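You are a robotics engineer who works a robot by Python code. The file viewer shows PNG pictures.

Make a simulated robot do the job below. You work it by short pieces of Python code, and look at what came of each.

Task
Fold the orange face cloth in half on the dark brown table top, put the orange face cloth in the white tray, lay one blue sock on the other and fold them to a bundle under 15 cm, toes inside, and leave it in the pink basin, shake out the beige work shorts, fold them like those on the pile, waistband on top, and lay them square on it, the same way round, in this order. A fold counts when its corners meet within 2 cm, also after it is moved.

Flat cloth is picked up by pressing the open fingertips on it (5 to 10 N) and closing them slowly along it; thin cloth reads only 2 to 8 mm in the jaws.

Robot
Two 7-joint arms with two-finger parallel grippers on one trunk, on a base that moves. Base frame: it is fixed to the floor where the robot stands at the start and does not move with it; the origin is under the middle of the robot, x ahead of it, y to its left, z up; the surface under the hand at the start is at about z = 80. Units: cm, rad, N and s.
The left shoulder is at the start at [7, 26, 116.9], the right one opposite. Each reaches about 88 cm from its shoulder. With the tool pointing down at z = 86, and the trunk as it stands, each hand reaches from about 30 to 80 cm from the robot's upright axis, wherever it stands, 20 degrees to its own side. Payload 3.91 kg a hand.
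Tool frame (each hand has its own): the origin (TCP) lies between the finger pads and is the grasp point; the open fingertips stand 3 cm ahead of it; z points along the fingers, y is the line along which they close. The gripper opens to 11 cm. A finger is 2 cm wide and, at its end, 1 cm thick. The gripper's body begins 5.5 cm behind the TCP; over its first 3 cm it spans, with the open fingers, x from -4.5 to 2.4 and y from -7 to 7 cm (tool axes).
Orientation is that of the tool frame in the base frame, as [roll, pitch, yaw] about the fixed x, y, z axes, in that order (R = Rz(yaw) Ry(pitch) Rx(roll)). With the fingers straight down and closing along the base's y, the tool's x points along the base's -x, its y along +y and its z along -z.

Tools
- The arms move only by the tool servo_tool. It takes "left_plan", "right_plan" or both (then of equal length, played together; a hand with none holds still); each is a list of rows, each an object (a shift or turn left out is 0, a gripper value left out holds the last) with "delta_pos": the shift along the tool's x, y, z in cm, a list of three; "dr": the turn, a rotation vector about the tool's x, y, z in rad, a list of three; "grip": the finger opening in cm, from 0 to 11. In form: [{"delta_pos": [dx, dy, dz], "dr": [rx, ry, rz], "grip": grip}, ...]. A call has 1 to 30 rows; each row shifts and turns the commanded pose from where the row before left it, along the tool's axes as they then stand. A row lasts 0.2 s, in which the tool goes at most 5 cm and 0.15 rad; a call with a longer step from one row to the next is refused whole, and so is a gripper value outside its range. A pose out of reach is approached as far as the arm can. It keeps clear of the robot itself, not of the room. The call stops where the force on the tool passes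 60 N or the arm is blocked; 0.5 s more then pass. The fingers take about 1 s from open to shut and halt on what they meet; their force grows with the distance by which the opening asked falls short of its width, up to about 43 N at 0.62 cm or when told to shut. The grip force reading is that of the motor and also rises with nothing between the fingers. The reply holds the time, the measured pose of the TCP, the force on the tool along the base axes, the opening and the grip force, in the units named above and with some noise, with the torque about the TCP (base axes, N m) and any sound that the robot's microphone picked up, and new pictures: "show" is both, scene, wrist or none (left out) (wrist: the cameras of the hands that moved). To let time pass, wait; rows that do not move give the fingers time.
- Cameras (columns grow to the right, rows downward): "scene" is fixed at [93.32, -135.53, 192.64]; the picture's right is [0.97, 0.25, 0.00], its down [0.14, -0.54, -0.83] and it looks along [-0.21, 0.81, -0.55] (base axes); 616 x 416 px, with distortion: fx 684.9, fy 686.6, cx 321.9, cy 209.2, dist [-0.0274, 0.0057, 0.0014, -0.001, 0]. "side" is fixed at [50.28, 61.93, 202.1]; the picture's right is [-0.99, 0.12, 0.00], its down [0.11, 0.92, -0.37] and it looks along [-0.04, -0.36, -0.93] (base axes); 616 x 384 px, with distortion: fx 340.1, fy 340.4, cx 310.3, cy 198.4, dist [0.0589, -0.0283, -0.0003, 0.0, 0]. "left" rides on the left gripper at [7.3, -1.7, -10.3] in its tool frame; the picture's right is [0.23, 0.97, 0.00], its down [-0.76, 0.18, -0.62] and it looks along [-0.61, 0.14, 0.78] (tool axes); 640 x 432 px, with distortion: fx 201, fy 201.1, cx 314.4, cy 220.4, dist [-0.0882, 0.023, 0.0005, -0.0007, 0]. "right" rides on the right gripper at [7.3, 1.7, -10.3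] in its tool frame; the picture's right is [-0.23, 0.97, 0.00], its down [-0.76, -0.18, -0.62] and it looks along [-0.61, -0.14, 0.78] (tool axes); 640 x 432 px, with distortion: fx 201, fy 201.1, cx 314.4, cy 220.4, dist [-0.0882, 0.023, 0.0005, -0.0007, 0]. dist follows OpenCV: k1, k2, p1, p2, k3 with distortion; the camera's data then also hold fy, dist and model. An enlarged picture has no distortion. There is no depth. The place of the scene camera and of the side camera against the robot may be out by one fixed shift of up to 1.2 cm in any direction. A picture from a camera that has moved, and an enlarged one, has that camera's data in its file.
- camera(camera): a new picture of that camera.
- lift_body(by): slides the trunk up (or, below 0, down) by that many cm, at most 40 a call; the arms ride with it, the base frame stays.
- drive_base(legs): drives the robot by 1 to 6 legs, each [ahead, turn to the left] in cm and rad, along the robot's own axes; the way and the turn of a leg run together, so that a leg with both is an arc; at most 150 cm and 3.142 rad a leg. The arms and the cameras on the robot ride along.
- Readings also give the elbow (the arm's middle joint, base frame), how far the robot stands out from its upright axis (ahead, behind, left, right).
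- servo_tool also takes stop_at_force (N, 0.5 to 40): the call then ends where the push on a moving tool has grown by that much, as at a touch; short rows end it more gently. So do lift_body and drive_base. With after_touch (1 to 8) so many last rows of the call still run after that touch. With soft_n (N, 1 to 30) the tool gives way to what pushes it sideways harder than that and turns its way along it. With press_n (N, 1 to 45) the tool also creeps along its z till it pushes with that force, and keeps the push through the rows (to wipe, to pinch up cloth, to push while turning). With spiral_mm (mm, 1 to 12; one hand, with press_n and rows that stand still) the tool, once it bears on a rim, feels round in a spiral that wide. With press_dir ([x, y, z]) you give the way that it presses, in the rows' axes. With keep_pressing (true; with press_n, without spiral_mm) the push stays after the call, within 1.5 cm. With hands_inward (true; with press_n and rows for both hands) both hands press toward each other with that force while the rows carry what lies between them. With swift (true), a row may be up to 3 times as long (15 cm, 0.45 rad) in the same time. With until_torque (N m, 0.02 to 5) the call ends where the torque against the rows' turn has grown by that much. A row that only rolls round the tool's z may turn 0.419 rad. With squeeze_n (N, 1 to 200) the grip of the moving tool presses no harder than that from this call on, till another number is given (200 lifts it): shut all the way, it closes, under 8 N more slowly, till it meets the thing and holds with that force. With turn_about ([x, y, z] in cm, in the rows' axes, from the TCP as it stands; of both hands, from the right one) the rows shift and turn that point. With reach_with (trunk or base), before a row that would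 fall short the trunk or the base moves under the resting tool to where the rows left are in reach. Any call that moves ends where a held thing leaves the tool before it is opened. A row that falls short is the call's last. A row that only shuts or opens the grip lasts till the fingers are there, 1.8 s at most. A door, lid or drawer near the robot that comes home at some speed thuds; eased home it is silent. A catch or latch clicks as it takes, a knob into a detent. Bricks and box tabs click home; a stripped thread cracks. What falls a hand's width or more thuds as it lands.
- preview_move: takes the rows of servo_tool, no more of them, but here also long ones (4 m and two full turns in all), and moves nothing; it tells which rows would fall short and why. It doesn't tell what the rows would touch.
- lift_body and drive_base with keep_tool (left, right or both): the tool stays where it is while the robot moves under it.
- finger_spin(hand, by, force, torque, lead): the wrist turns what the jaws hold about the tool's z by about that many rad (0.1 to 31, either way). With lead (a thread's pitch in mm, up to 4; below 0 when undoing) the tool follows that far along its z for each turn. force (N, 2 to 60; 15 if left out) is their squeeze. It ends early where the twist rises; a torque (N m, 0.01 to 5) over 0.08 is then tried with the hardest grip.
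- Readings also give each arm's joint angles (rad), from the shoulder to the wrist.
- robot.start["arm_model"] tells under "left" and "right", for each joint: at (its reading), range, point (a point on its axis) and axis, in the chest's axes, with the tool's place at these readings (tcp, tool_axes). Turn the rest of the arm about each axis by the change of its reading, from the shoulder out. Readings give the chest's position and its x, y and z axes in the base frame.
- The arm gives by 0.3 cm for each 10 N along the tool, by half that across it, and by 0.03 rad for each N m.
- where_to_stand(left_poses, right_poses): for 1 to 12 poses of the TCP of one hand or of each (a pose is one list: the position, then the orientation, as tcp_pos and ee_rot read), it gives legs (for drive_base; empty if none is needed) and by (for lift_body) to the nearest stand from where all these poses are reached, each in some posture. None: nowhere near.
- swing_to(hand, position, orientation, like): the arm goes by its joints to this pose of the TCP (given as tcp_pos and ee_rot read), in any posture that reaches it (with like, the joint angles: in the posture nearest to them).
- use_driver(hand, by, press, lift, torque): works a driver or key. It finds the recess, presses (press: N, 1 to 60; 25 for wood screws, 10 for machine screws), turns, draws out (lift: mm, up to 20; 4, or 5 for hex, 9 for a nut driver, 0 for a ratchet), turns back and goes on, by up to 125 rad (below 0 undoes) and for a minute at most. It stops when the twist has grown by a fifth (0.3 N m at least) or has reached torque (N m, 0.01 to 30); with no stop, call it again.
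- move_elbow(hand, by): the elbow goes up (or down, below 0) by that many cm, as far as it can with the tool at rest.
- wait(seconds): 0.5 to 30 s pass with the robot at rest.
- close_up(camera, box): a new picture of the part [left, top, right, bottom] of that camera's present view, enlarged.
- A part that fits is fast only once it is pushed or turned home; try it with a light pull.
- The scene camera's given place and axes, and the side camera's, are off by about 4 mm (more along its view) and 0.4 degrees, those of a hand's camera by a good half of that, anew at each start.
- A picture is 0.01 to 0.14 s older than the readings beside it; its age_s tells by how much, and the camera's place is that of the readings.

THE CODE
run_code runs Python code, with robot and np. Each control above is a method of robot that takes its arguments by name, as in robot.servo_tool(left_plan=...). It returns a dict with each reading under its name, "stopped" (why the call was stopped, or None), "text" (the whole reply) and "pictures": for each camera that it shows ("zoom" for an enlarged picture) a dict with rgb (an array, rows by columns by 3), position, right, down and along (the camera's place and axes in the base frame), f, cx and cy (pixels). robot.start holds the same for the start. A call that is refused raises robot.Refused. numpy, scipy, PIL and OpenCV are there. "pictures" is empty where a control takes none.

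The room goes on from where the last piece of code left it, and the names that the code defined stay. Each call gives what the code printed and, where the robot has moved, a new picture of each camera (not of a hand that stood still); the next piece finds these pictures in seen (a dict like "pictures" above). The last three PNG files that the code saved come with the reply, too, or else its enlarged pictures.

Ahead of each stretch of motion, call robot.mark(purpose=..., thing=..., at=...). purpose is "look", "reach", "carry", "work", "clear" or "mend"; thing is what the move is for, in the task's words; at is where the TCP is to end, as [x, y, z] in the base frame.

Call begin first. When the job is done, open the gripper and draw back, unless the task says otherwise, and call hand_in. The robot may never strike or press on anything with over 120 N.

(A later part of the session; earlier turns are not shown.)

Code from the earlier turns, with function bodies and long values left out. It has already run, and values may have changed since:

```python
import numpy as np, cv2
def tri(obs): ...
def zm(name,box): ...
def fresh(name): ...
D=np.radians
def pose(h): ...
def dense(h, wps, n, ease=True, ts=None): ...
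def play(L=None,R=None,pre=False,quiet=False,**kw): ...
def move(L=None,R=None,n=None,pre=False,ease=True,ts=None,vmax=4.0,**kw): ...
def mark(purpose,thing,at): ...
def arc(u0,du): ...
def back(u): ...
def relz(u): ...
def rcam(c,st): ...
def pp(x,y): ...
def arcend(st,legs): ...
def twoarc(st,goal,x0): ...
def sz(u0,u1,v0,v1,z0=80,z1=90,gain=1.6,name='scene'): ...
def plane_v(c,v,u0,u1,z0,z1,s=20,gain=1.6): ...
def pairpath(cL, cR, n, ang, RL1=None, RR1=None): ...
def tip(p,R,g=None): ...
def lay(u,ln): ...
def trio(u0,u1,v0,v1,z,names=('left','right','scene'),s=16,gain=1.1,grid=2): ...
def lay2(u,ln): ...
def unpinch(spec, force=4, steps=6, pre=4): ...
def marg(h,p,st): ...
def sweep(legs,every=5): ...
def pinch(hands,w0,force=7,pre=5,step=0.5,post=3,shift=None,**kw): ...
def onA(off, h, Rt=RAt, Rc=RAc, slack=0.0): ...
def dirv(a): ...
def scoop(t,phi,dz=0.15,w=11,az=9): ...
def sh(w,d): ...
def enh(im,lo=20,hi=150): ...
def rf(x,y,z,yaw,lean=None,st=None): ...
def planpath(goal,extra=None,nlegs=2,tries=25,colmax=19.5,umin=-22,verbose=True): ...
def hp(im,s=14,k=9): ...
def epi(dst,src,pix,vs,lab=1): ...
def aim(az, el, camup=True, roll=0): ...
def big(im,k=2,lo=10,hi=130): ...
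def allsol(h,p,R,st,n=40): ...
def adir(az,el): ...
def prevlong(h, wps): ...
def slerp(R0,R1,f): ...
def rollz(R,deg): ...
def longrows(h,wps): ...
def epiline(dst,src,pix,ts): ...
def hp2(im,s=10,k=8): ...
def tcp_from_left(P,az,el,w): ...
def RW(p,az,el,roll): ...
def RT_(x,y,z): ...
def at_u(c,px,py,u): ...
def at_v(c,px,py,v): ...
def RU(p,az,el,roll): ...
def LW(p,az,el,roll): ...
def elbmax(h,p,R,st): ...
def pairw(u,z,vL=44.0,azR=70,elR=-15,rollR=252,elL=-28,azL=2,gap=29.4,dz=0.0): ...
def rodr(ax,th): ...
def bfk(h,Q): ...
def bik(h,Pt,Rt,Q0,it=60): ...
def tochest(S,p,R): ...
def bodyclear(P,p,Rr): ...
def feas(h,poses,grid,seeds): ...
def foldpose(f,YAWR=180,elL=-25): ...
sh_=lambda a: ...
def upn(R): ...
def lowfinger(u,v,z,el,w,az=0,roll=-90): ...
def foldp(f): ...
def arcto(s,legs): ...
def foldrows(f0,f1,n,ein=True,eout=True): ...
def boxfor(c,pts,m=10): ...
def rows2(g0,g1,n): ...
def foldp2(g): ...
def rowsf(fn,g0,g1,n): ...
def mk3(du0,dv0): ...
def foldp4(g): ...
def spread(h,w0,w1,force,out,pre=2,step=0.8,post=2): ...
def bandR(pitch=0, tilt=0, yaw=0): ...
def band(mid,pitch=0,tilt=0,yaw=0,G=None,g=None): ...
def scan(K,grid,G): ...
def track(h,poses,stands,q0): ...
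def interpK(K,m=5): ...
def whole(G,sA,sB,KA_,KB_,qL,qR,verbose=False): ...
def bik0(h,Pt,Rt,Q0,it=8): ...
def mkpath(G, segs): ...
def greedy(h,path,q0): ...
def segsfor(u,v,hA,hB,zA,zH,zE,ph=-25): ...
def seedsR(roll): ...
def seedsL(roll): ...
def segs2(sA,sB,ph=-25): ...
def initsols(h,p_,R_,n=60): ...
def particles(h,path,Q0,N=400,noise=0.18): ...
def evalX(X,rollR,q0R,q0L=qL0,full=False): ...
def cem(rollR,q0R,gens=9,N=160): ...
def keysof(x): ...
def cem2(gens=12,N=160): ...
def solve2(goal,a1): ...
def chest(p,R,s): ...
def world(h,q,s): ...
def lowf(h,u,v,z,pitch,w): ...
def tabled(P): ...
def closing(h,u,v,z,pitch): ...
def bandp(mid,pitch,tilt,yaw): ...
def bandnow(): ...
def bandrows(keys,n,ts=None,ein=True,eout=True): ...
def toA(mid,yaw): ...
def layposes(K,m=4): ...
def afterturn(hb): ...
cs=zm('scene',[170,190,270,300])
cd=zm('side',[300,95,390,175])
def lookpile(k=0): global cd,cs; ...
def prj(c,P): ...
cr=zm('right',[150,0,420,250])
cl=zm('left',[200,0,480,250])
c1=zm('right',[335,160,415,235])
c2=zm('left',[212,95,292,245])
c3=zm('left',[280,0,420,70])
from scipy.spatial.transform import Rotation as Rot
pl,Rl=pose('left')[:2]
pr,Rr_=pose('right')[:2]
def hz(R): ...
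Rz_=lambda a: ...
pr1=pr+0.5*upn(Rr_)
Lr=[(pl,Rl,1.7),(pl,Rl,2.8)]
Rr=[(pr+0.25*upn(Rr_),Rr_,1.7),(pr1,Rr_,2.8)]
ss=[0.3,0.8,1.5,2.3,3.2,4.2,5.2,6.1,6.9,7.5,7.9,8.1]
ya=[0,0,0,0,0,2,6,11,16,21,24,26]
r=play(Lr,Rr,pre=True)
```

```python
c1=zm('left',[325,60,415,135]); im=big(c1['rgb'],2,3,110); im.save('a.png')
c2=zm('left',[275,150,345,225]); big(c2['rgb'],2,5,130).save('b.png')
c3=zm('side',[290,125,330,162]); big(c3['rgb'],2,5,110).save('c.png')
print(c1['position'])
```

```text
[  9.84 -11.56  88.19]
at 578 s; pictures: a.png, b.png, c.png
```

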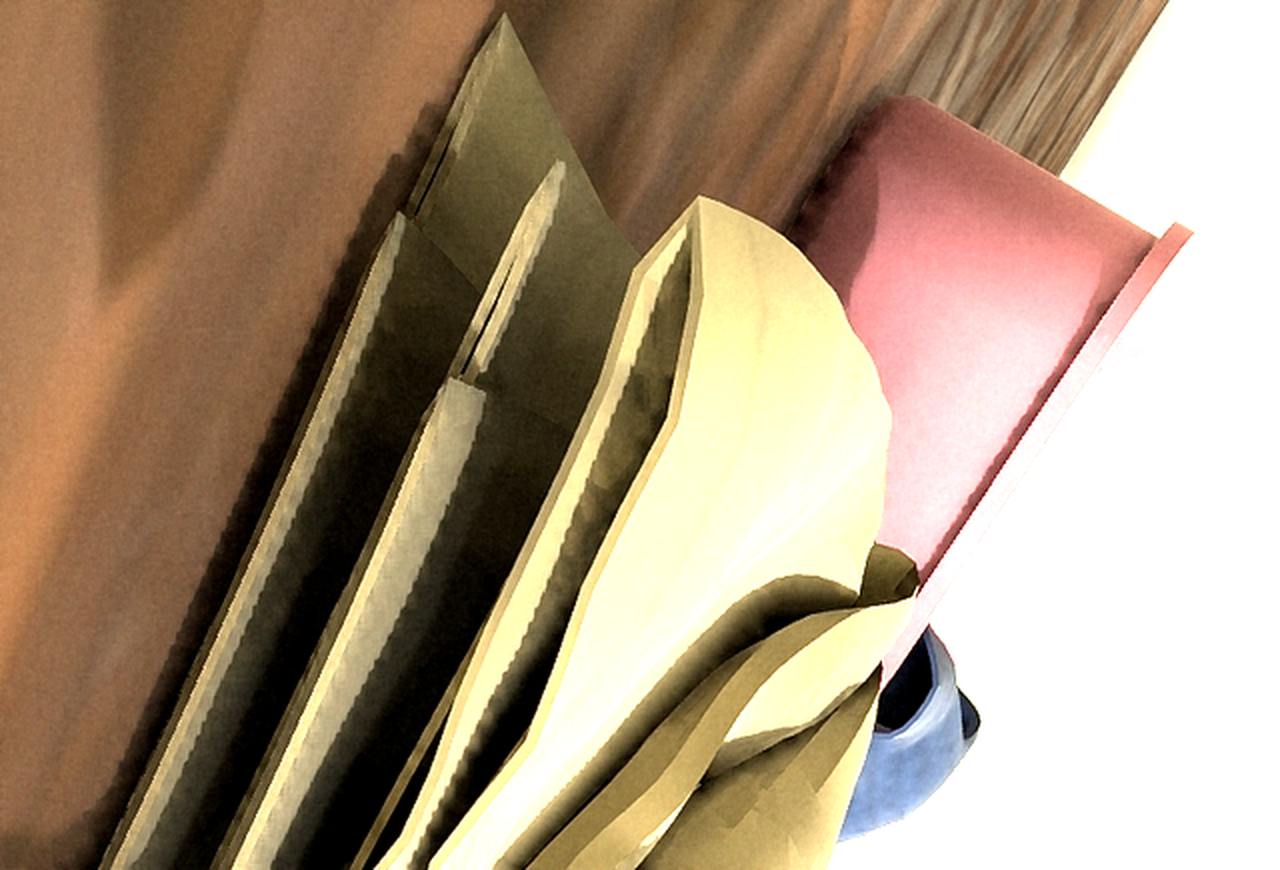

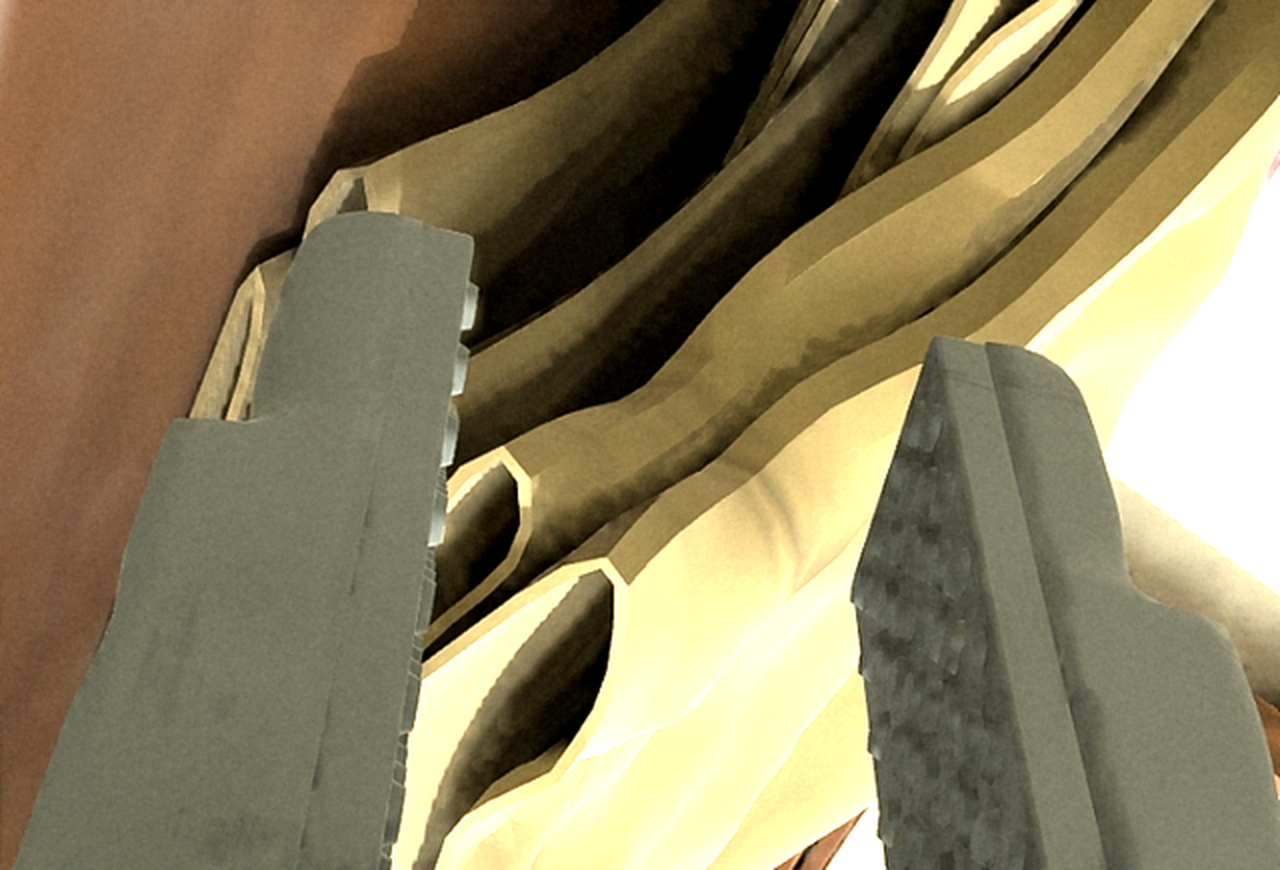

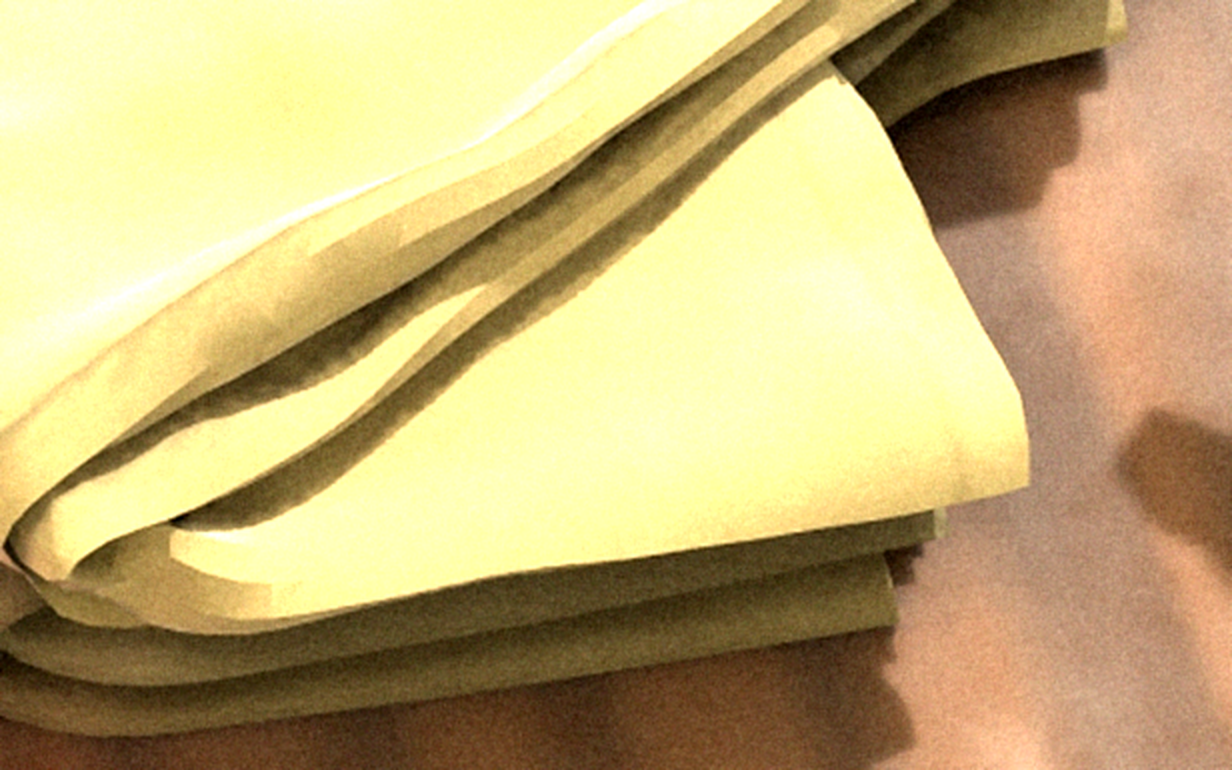

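```python
acc=[]
for i in range(6):
    c4=zm('left',[338,72,392,150]); acc.append(c4['rgb'].astype(float))
m=np.mean(acc,0); g=(np.clip(m/255,0,1)**0.45*255*1.35).clip(0,255).astype(np.uint8)
from PIL import Image
Image.fromarray(g).resize((g.shape[1]*2,g.shape[0]*2),Image.BICUBIC).save('a.png')
acc=[]
for i in range(8):
    c5=zm('side',[283,135,333,162]); acc.append(c5['rgb'].astype(float))
m=np.mean(acc,0); g=(np.clip(m/255,0,1)**0.6*255*1.35).clip(0,255).astype(np.uint8)
Image.fromarray(g).resize((g.shape[1]*2,g.shape[0]*2),Image.BICUBIC).save('b.png')
print('top corner',tri([(c1,700/2,197/2),(c3,1029/2,486/2)]))
print('pile top leg corner',tri([(c1,560/2,162/2),(c3,944/2,537/2)]),'pile low',tri([(c1,503/2,15/2),(c3,897/2,625/2)]))
for nm,x,y,u in(('B2',638,270,33),('B2',470,660,33.3),('B2',378,870,33.6),('A1',460,680,35),('A1',350,870,35),('pile lowleg corner',450,378,33.3)):
    print(nm,at_u(c1,x,y,u))
print('waist',tri([(c2,505/2,452/2),(cd,824/2,350/2)]),tri([(c2,612/2,562/2),(cd,827/2,333/2)]))
```

```text
top corner (array([ 33.01, -11.22,  83.05]), [np.float64(0.061080686505628035), np.float64(0.061080686505627674)])
pile top leg corner (array([ 34.53, -11.53,  81.33]), [np.float64(0.07650262886541087), np.float64(0.0765026288653894)]) pile low (array([ 35.68, -10.76,  79.81]), [np.float64(0.061167396707863184), np.float64(0.06116739670787312)])
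B2 [ 33.   -11.83  82.83]
B2 [ 33.3  -15.25  83.12]
B2 [ 33.6  -17.5   83.27]
A1 [ 35.   -15.73  82.76]
A1 [ 35.   -18.02  82.69]
pile lowleg corner [ 33.3  -13.3   81.61]
waist (array([ 26.2 , -22.59,  83.07]), [np.float64(0.07456095413432522), np.float64(0.07456095413429556)]) (array([ 26.07, -22.76,  84.38]), [np.float64(0.041937055739045166), np.float64(0.04193705573903461)])
at 578 s; pictures: a.png, b.png
```

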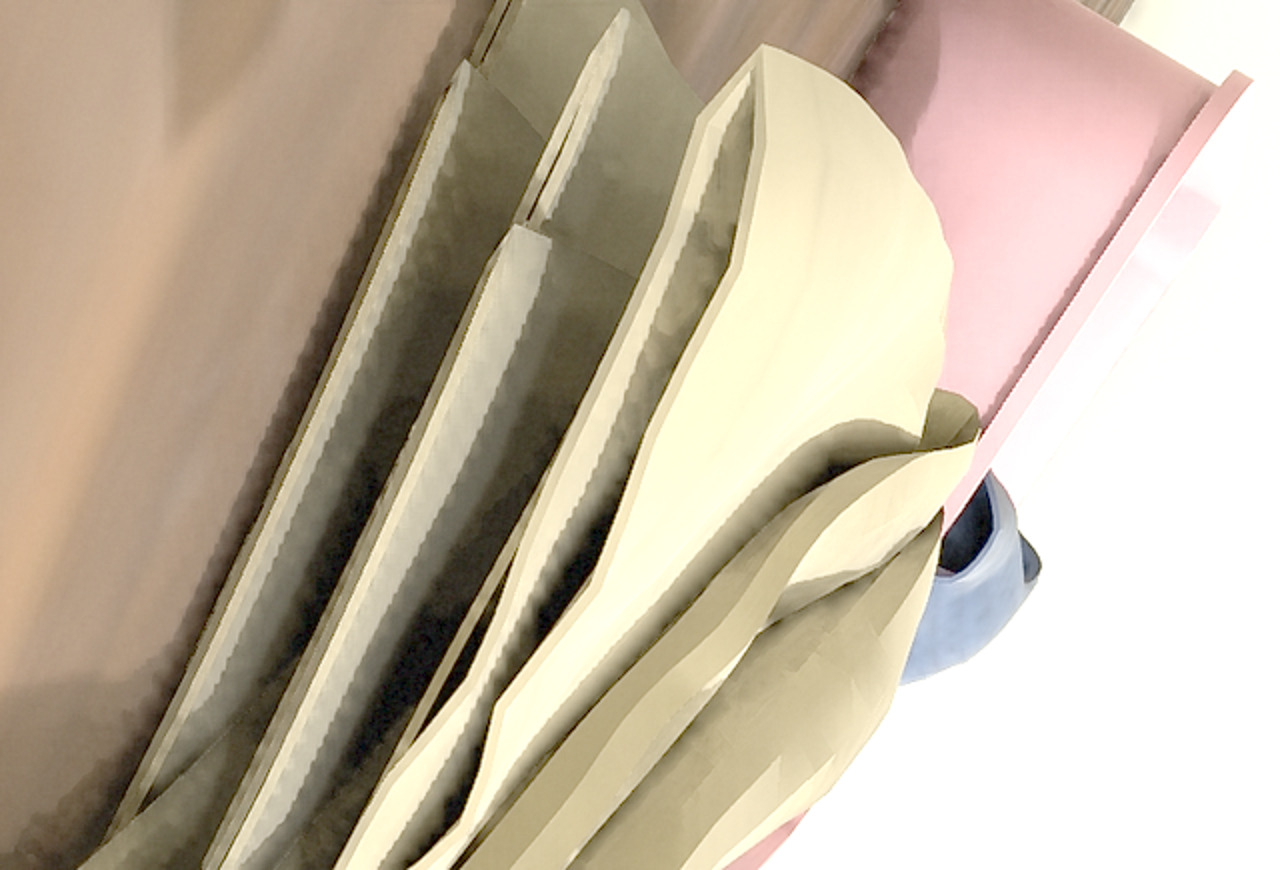

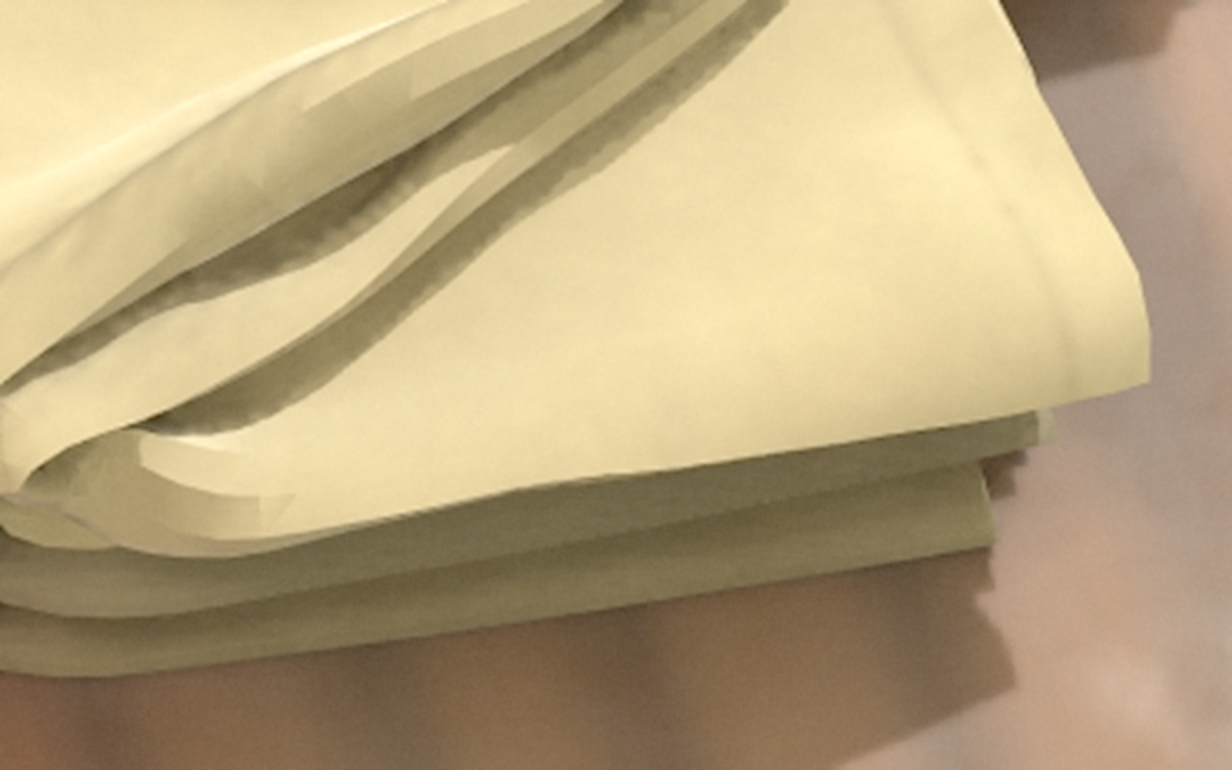

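```python
def sideR(az,pitch):
    z=np.array([np.cos(D(az))*np.cos(D(pitch)),np.sin(D(az))*np.cos(D(pitch)),np.sin(D(pitch))]); x=np.array([-np.sin(D(az)),np.cos(D(az)),0]); return np.c_[x,np.cross(z,x),z]
print([ (j['range']) for j in robot.start['arm_model']['left']['joints']] if 'joints' in robot.start['arm_model']['left'] else robot.start['arm_model']['left'])
k1=[(np.array([17.6,-18.0,85.0]),sideR(-9,-21),None),(np.array([16.8,-16.5,81.8]),sideR(-15,-14),None)]
k2=[(np.array([18,-8,81.6]),sideR(-40,-14),None)]
r=move(L=k1+k2,n=18,pre=True)
```

```text
{'at': [-0.26459, 2.33909, 0.31835, 1.92894, -1.22836, 0.66514, 2.27992], 'range': [[-1.15192, 2.96706], [-0.40143, 2.56563], [-2.56563, 2.56563], [0.03491, 2.51327], [-1.46608, 1.46608], [-2.00713, 2.00713], [-3.00197, 3.00197]], 'point': [[6.98, 18.75, 0.01], [6.98, 25.99, 0.01], [9.04, 34.15, 7.63], [16.88, 52.52, 25.31], [38.2, 43.8, 21.09], [41.31, 47.43, 14.99], [41.31, 47.43, 9.49]], 'axis': [[0.0, -1.0, -0.0002], [0.9652, 0.0001, -0.2613], [-0.1816, -0.7189, -0.6709], [0.1236, 0.6602, -0.7409], [-0.512, -0.5971, -0.6175], [-0.7592, 0.6509, 0.0001], [-0.0002, -0.0004, 1.0]], 'slides': [False, False, False, False, False, False, False], 'tcp': [41.31, 47.44, -4.01], 'tool_axes': [[-1.0, -0.0004, -0.0002], [-0.0004, 1.0, 0.0004], [0.0002, 0.0004, -1.0]]}
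every row is in reach
{'left_plan': (np.float64(1.59), np.float64(0.055), 18)}
at 578 s; pictures: scene, side
```

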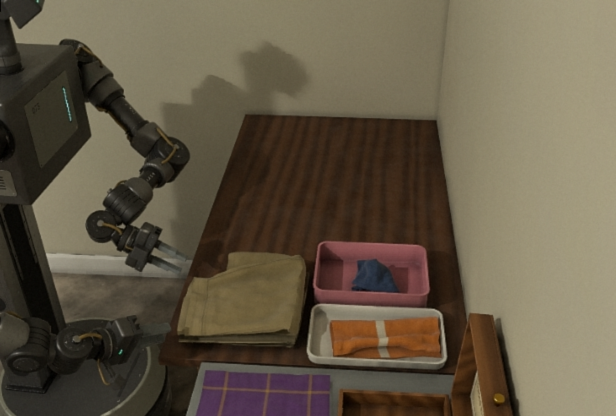

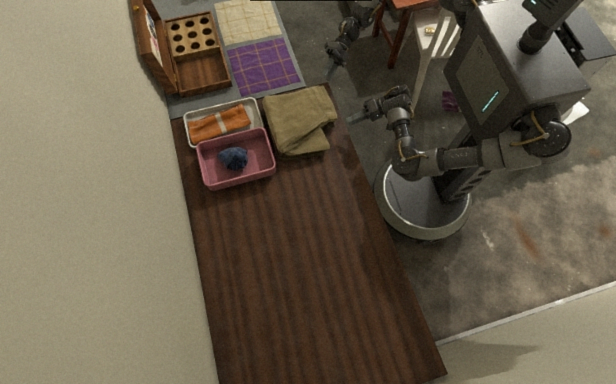

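```python
mark('look','beige work shorts',k1[-1][0]); r=move(L=k1,n=8)
def boxat(name,P,w):
    c=fresh(name); d=np.array(P)-np.array(c['position']); z=d@np.array(c['along']); x=(d@np.array(c['right']))/z; y=(d@np.array(c['down']))/z
    r2=x*x+y*y; k=1-0.0882*r2+0.023*r2*r2; X=c['cx']+c['f']*x*k; Y=c['cy']+c['f']*y*k
    return [int(max(0,X-w)),int(max(0,Y-w*0.68)),int(min(639,X+w)),int(min(431,Y+w*0.68))]
def gam(c,fn,g=0.5,k=1.3):
    m=(np.clip(c['rgb']/255,0,1)**g*255*k).clip(0,255).astype(np.uint8); Image.fromarray(m).resize((m.shape[1]*2,m.shape[0]*2),Image.BICUBIC).save(fn)
bx=boxat('left',(34.5,-14,83),55); print(bx); e1=zm('left',bx); gam(e1,'a.png'); print(e1['position'])
```

```text
left joints allow a turn about the tool's z of: [0.524, -2.443]
L [ 16.81 -16.56  81.81] z [ 0.94 -0.25 -0.24] yaw -106 open 2.83 gf 0.1 F [-0.42 -0.63  1.5 ] q [ 1.04 -0.27 -2.09  1.62 -0.71 -1.89  1.11] el [ 13.73   9.74 100.6 ]
R [ 22.5  -44.76  86.66] z [ 0.67  0.65 -0.36] yaw 87 open 2.81 gf 0.0 F [ 1.07 -0.81  0.4 ] q [ 0.97  1.36 -1.77  1.76  0.24  0.38 -0.08] el [-12.69 -64.57 113.4 ]
stand -23.9 -1.3 -3.8 z 120.0 t 580.0
[318, 49, 428, 124]
[ 8.67 -6.85 82.66]
at 580 s; pictures: scene, left, side, a.png
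```

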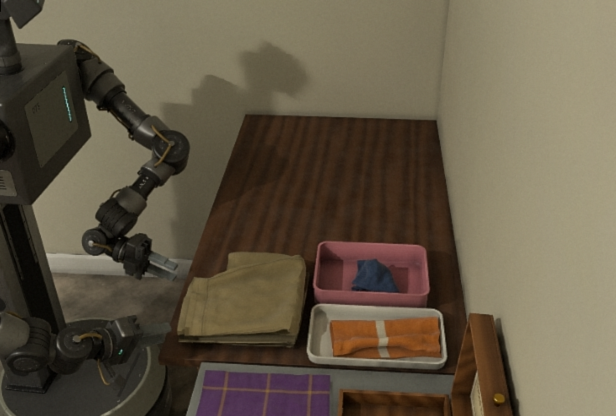

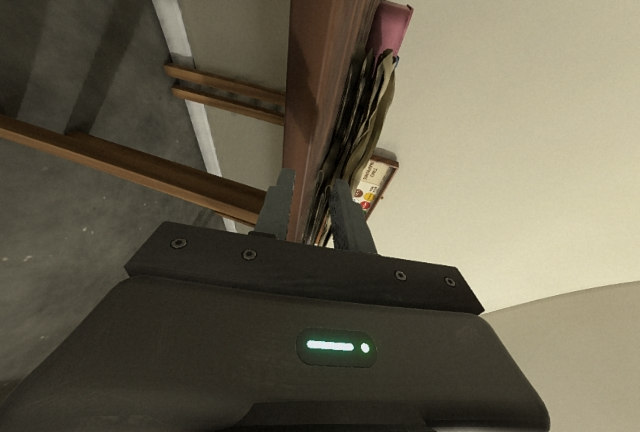

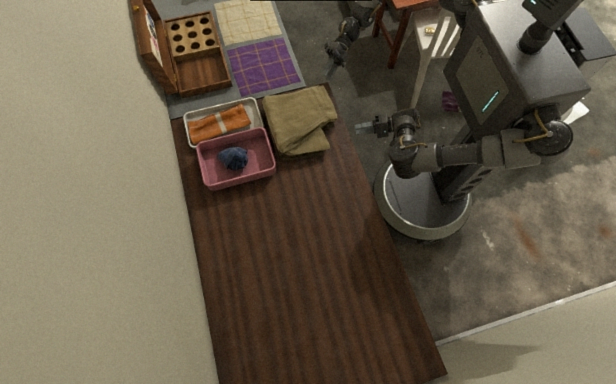

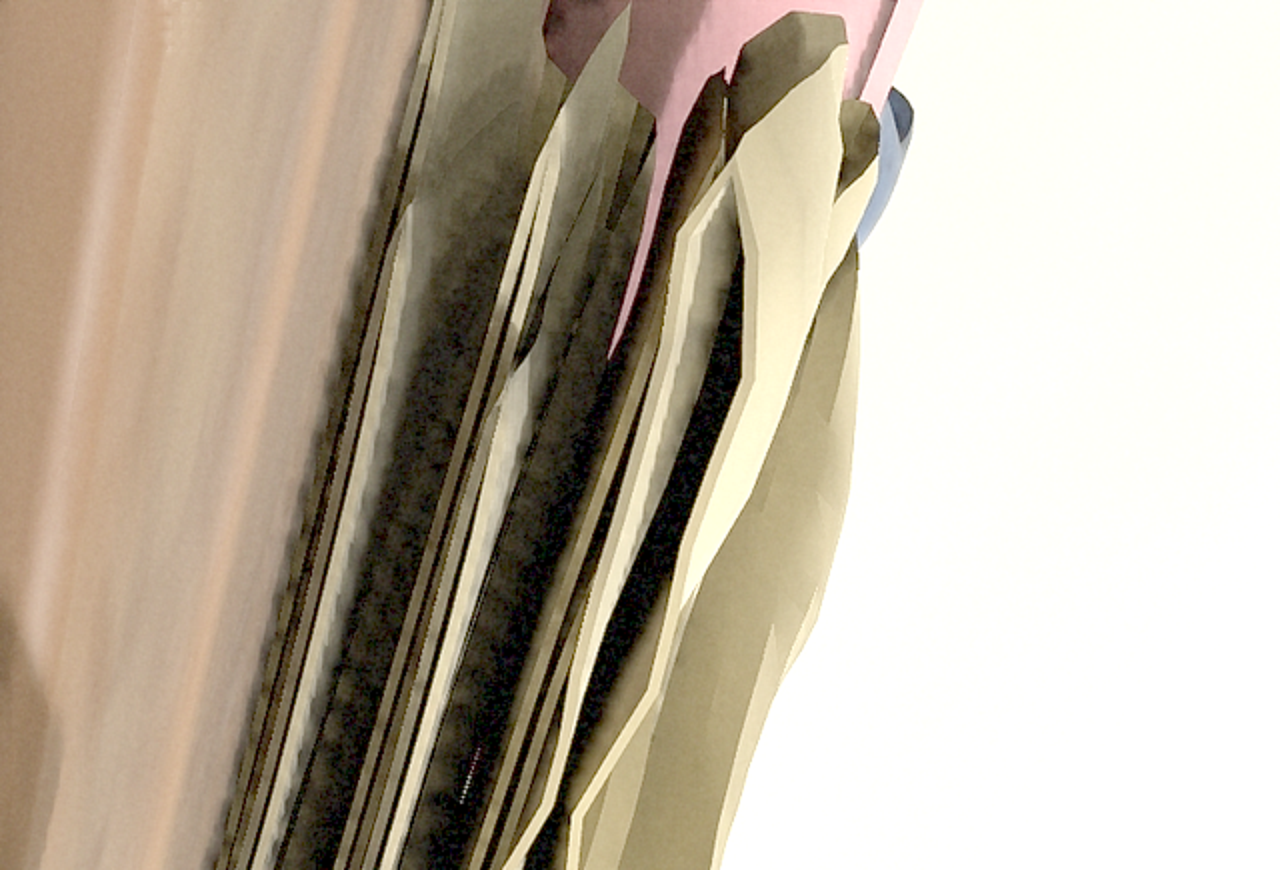

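```python
bx=boxat('left',(34,-11.6,83),22); print(bx)
acc=[]
for i in range(4): e2=zm('left',bx); acc.append(e2['rgb'].astype(float))
e2['rgb']=np.mean(acc,0); gam(e2,'a.png',0.6,1.4)
for nm,x,y in(('A1',472,865),('A1',545,640),('A1',612,450),('A1',660,310),('A1c',720,168),('topc',738,152),('B2',680,235),('B2',578,650)):
    print(nm,[at_u(e1,x,y,u).tolist() for u in(33.3,35,36)].__repr__() if 0 else np.round([at_u(e1,x,y,u) for u in(33.3,35,36)],2).tolist())
for x,y in((350,870),(405,765),(460,680)): print(np.round([at_u(c1,x,y,u) for u in(34,35,36)],2).tolist())
```

```text
[359, 48, 403, 78]
A1 [[33.3, -17.85, 82.91], [35.0, -18.61, 82.92], [36.0, -19.06, 82.93]]
A1 [[33.3, -15.39, 82.86], [35.0, -15.97, 82.87], [36.0, -16.32, 82.88]]
A1 [[33.3, -13.59, 82.87], [35.0, -14.05, 82.88], [36.0, -14.32, 82.89]]
A1 [[33.3, -12.41, 82.87], [35.0, -12.79, 82.88], [36.0, -13.02, 82.89]]
A1c [[33.3, -11.3, 82.96], [35.0, -11.6, 82.98], [36.0, -11.78, 82.99]]
topc [[33.3, -11.16, 83.07], [35.0, -11.45, 83.1], [36.0, -11.63, 83.11]]
B2 [[33.3, -11.83, 82.81], [35.0, -12.17, 82.82], [36.0, -12.38, 82.83]]
B2 [[33.3, -15.39, 83.23], [35.0, -15.98, 83.27], [36.0, -16.32, 83.29]]
[[34.0, -17.76, 82.91], [35.0, -18.02, 82.69], [36.0, -18.28, 82.47]]
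[[34.0, -16.55, 82.89], [35.0, -16.75, 82.67], [36.0, -16.96, 82.45]]
[[34.0, -15.57, 82.98], [35.0, -15.73, 82.76], [36.0, -15.9, 82.55]]
at 580 s; pictures: a.png
```

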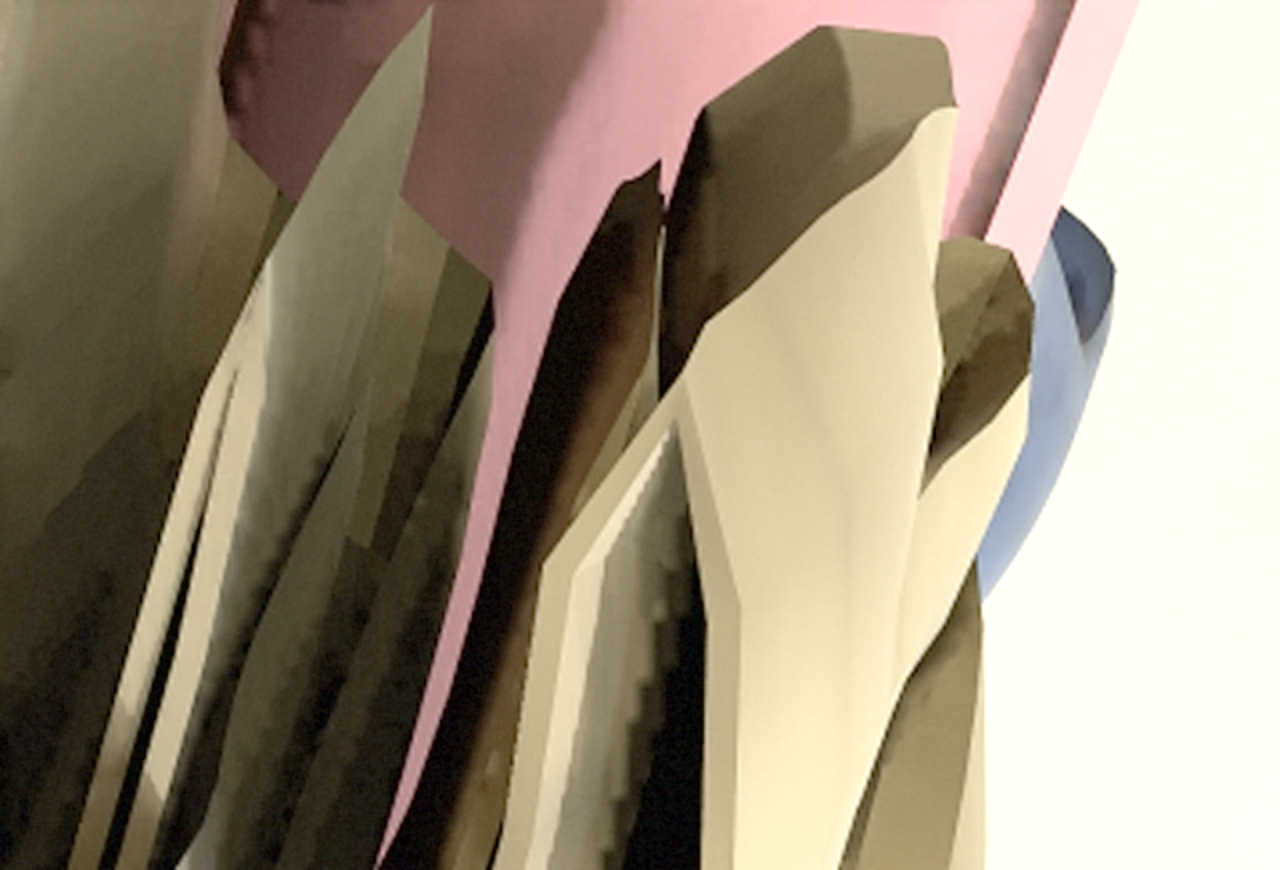

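```python
k2=[(np.array([17.6,-4,81.8]),sideR(-46,-14),None)]
r=move(L=k2,n=9,pre=True)
if 'every row' in r['text']:
    mark('look','beige work shorts',k2[-1][0]); r=move(L=k2,n=9)
    bx=boxat('left',(35,-11.8,83),30); print(bx); e3=zm('left',bx); gam(e3,'a.png',0.6,1.4); print(e3['position'])
    bx=boxat('left',(38,-16,83),110); e4=zm('left',bx); gam(e4,'b.png',0.6,1.4)
```

```text
every row is in reach
{'left_plan': (np.float64(1.8), np.float64(0.077), 9)}
left joints allow a turn about the tool's z of: [1.222, -0.698]
L [17.54 -4.07 81.75] z [ 0.68 -0.69 -0.24] yaw -135 open 2.83 gf 0.1 F [-0.84 -0.66  1.1 ] q [ 1.29 -0.18 -2.56  1.96 -1.46 -1.99  2.17] el [ 18.5   13.53 107.2 ]
R [ 22.49 -44.76  86.65] z [ 0.67  0.65 -0.36] yaw 87 open 2.81 gf 0.1 F [ 0.87 -0.77  0.6 ] q [ 0.97  1.36 -1.77  1.76  0.25  0.38 -0.08] el [-12.6  -64.59 113.5 ]
stand -23.9 -1.3 -3.8 z 120.1 t 582.4
[344, 67, 404, 108]
[15.5   8.43 82.61]
at 582 s; pictures: scene, left, side, a.png, b.png
```

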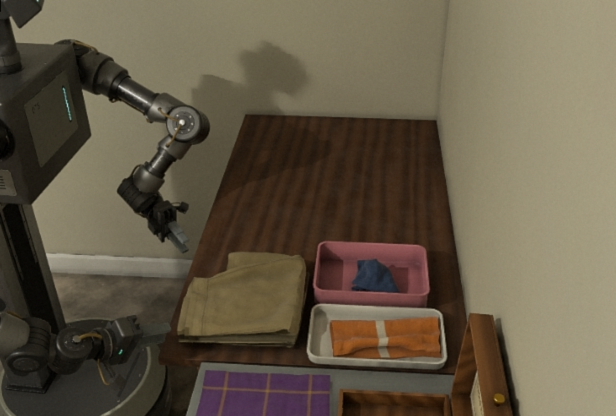

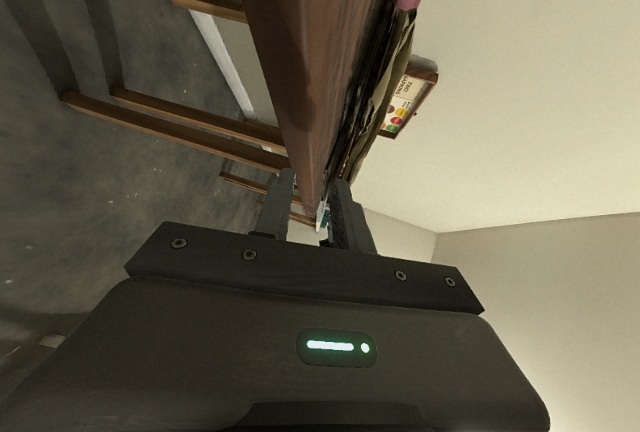

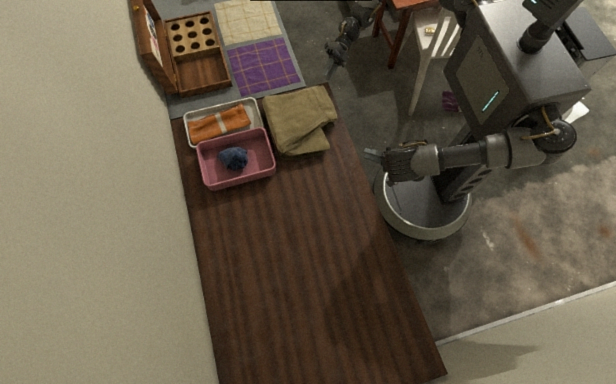

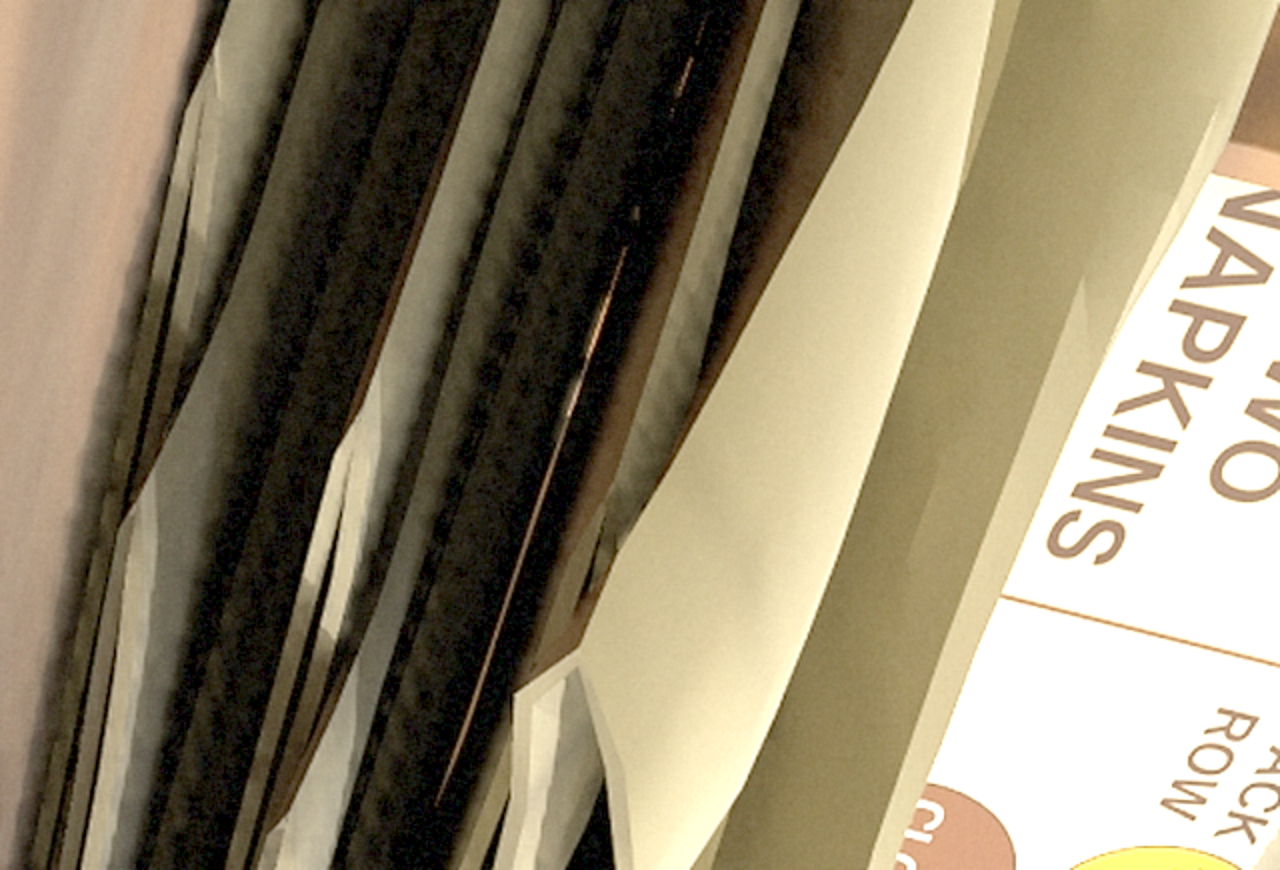

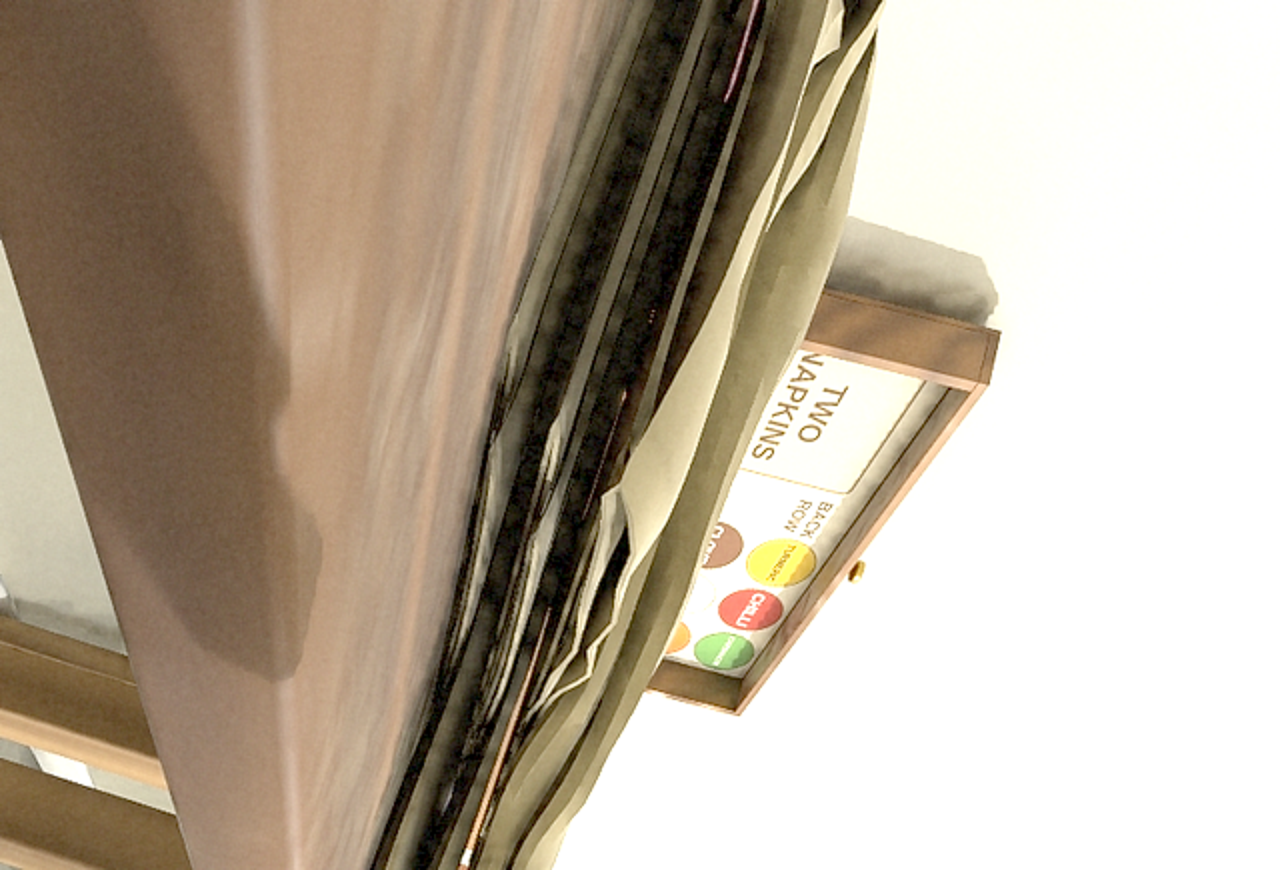

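```python
pt,et=tri([(e3,581/2,652/2),(e2,686/2,372/2)]); pb,eb=tri([(e3,606/2,503/2),(e2,648/2,370/2)])
print(pt,et,pb,eb,'gap',np.linalg.norm(pt-pb),pb-pt)
pp,ep=tri([(e3,358/2,415/2),(e2,248/2,310/2)]); print('pile top corner',pp,ep)
bx=boxat('left',(33.7,-11.5,83),12); acc=[]
for i in range(5): e5=zm('left',bx); acc.append(e5['rgb'].astype(float))
e5['rgb']=np.mean(acc,0); gam(e5,'a.png',0.6,1.8)
bx=boxat('left',(46,-13,84),60); e6=zm('left',bx); gam(e6,'b.png',0.6,1.4)
```

```text
[ 32.98 -11.12  83.06] [np.float64(0.003744847218169677), np.float64(0.0037448472181785797)] [ 34.17 -11.35  82.93] [np.float64(0.004978444603956295), np.float64(0.00497844460395491)] gap 1.224116402041814 [ 1.19 -0.23 -0.13]
pile top corner [ 34.45 -11.56  81.34] [np.float64(0.0005744260293919904), np.float64(0.0005744260293916465)]
at 582 s; pictures: a.png, b.png
```

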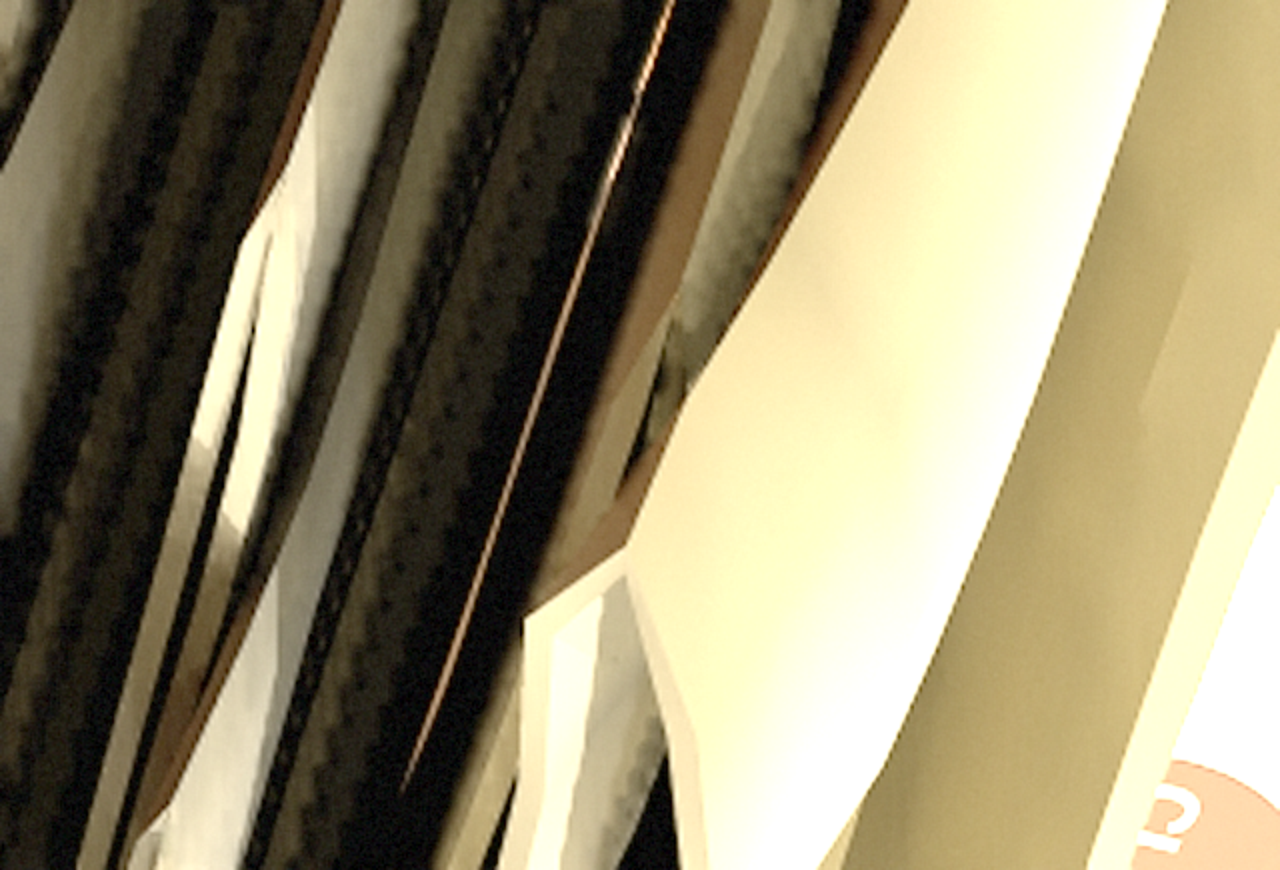

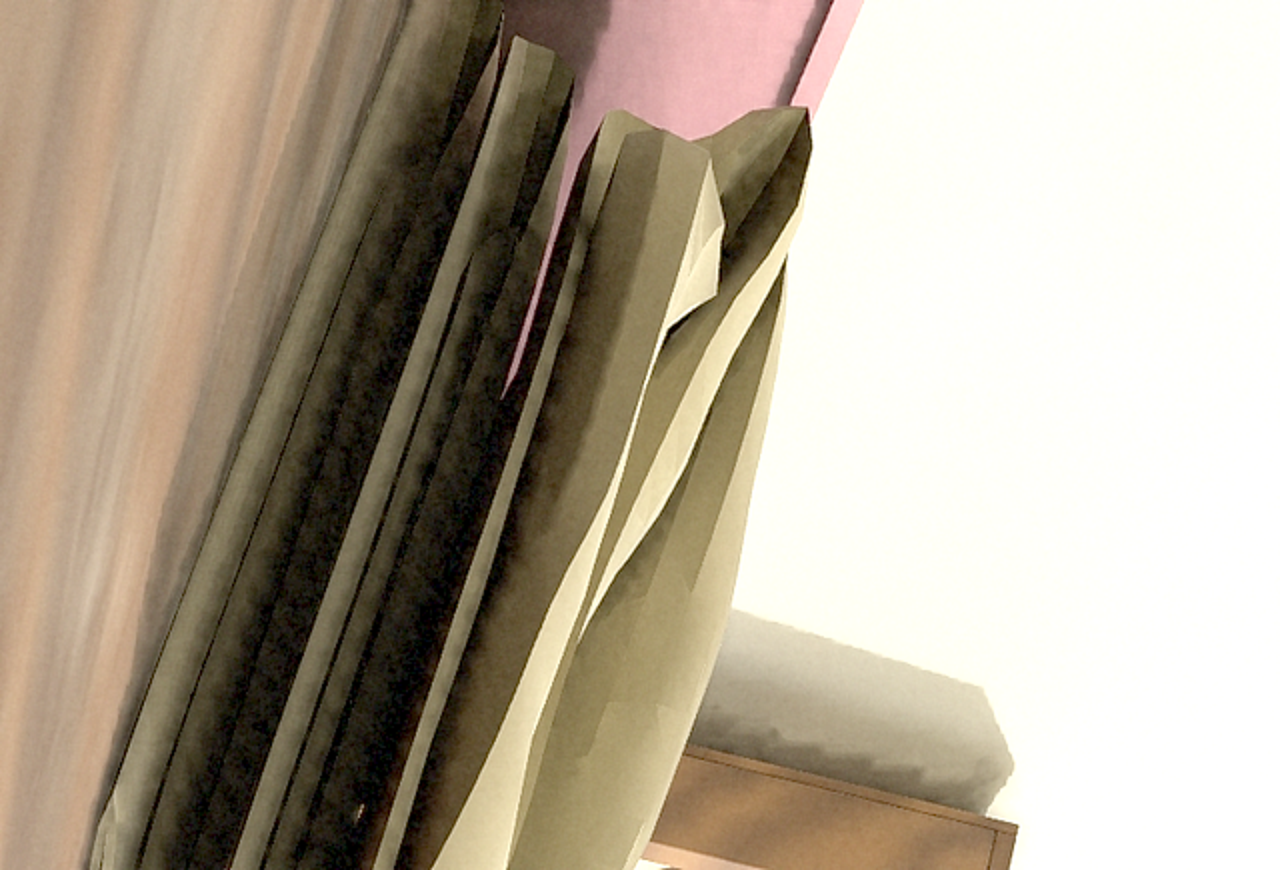

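```python
pr,Rr_=pose('right')[:2]
KL=[(np.array([15,-1,98.]),sideR(-22,-28),9.0)]
KR=[(pr-hz(Rr_)*8+np.array([0,0,12.]),Rr_,9.0)]
r=move(L=KL,R=KR,n=10,pre=True)
L_=dense('left',KL,10,True,None); R_=dense('right',KR,10,True,None)
print([(np.round(p,1).tolist(),g) for p,_,g in R_])
```

```text
left hand would fall short: row 9 (row 9: the arm would meet the robot's body; short by 1.2 cm and 0.035 rad; the last pose is in reach with the trunk moved by 5.0 cm; with reach_with the robot looks for a place from which the rows are in reach)
{'left_plan': (np.float64(2.09), np.float64(0.06), 10), 'right_plan': (np.float64(1.8), np.float64(0.0), 10)}
[([22.3, -45.0, 87.2], np.float64(3.058333333333333)), ([21.8, -45.5, 88.2], np.float64(3.5749999999999997)), ([21.1, -46.2, 89.6], np.float64(4.35)), ([20.3, -46.9, 91.2], np.float64(5.125)), ([19.6, -47.5, 92.6], np.float64(5.9)), ([18.9, -48.2, 94.2], np.float64(6.675)), ([18.2, -48.9, 95.6], np.float64(7.45)), ([17.5, -49.6, 97.2], np.float64(8.225)), ([17.0, -50.1, 98.2], np.float64(8.741666666666667)), ([16.8, -50.3, 98.6], np.float64(9.0))]
at 582 s; pictures: scene, side
```

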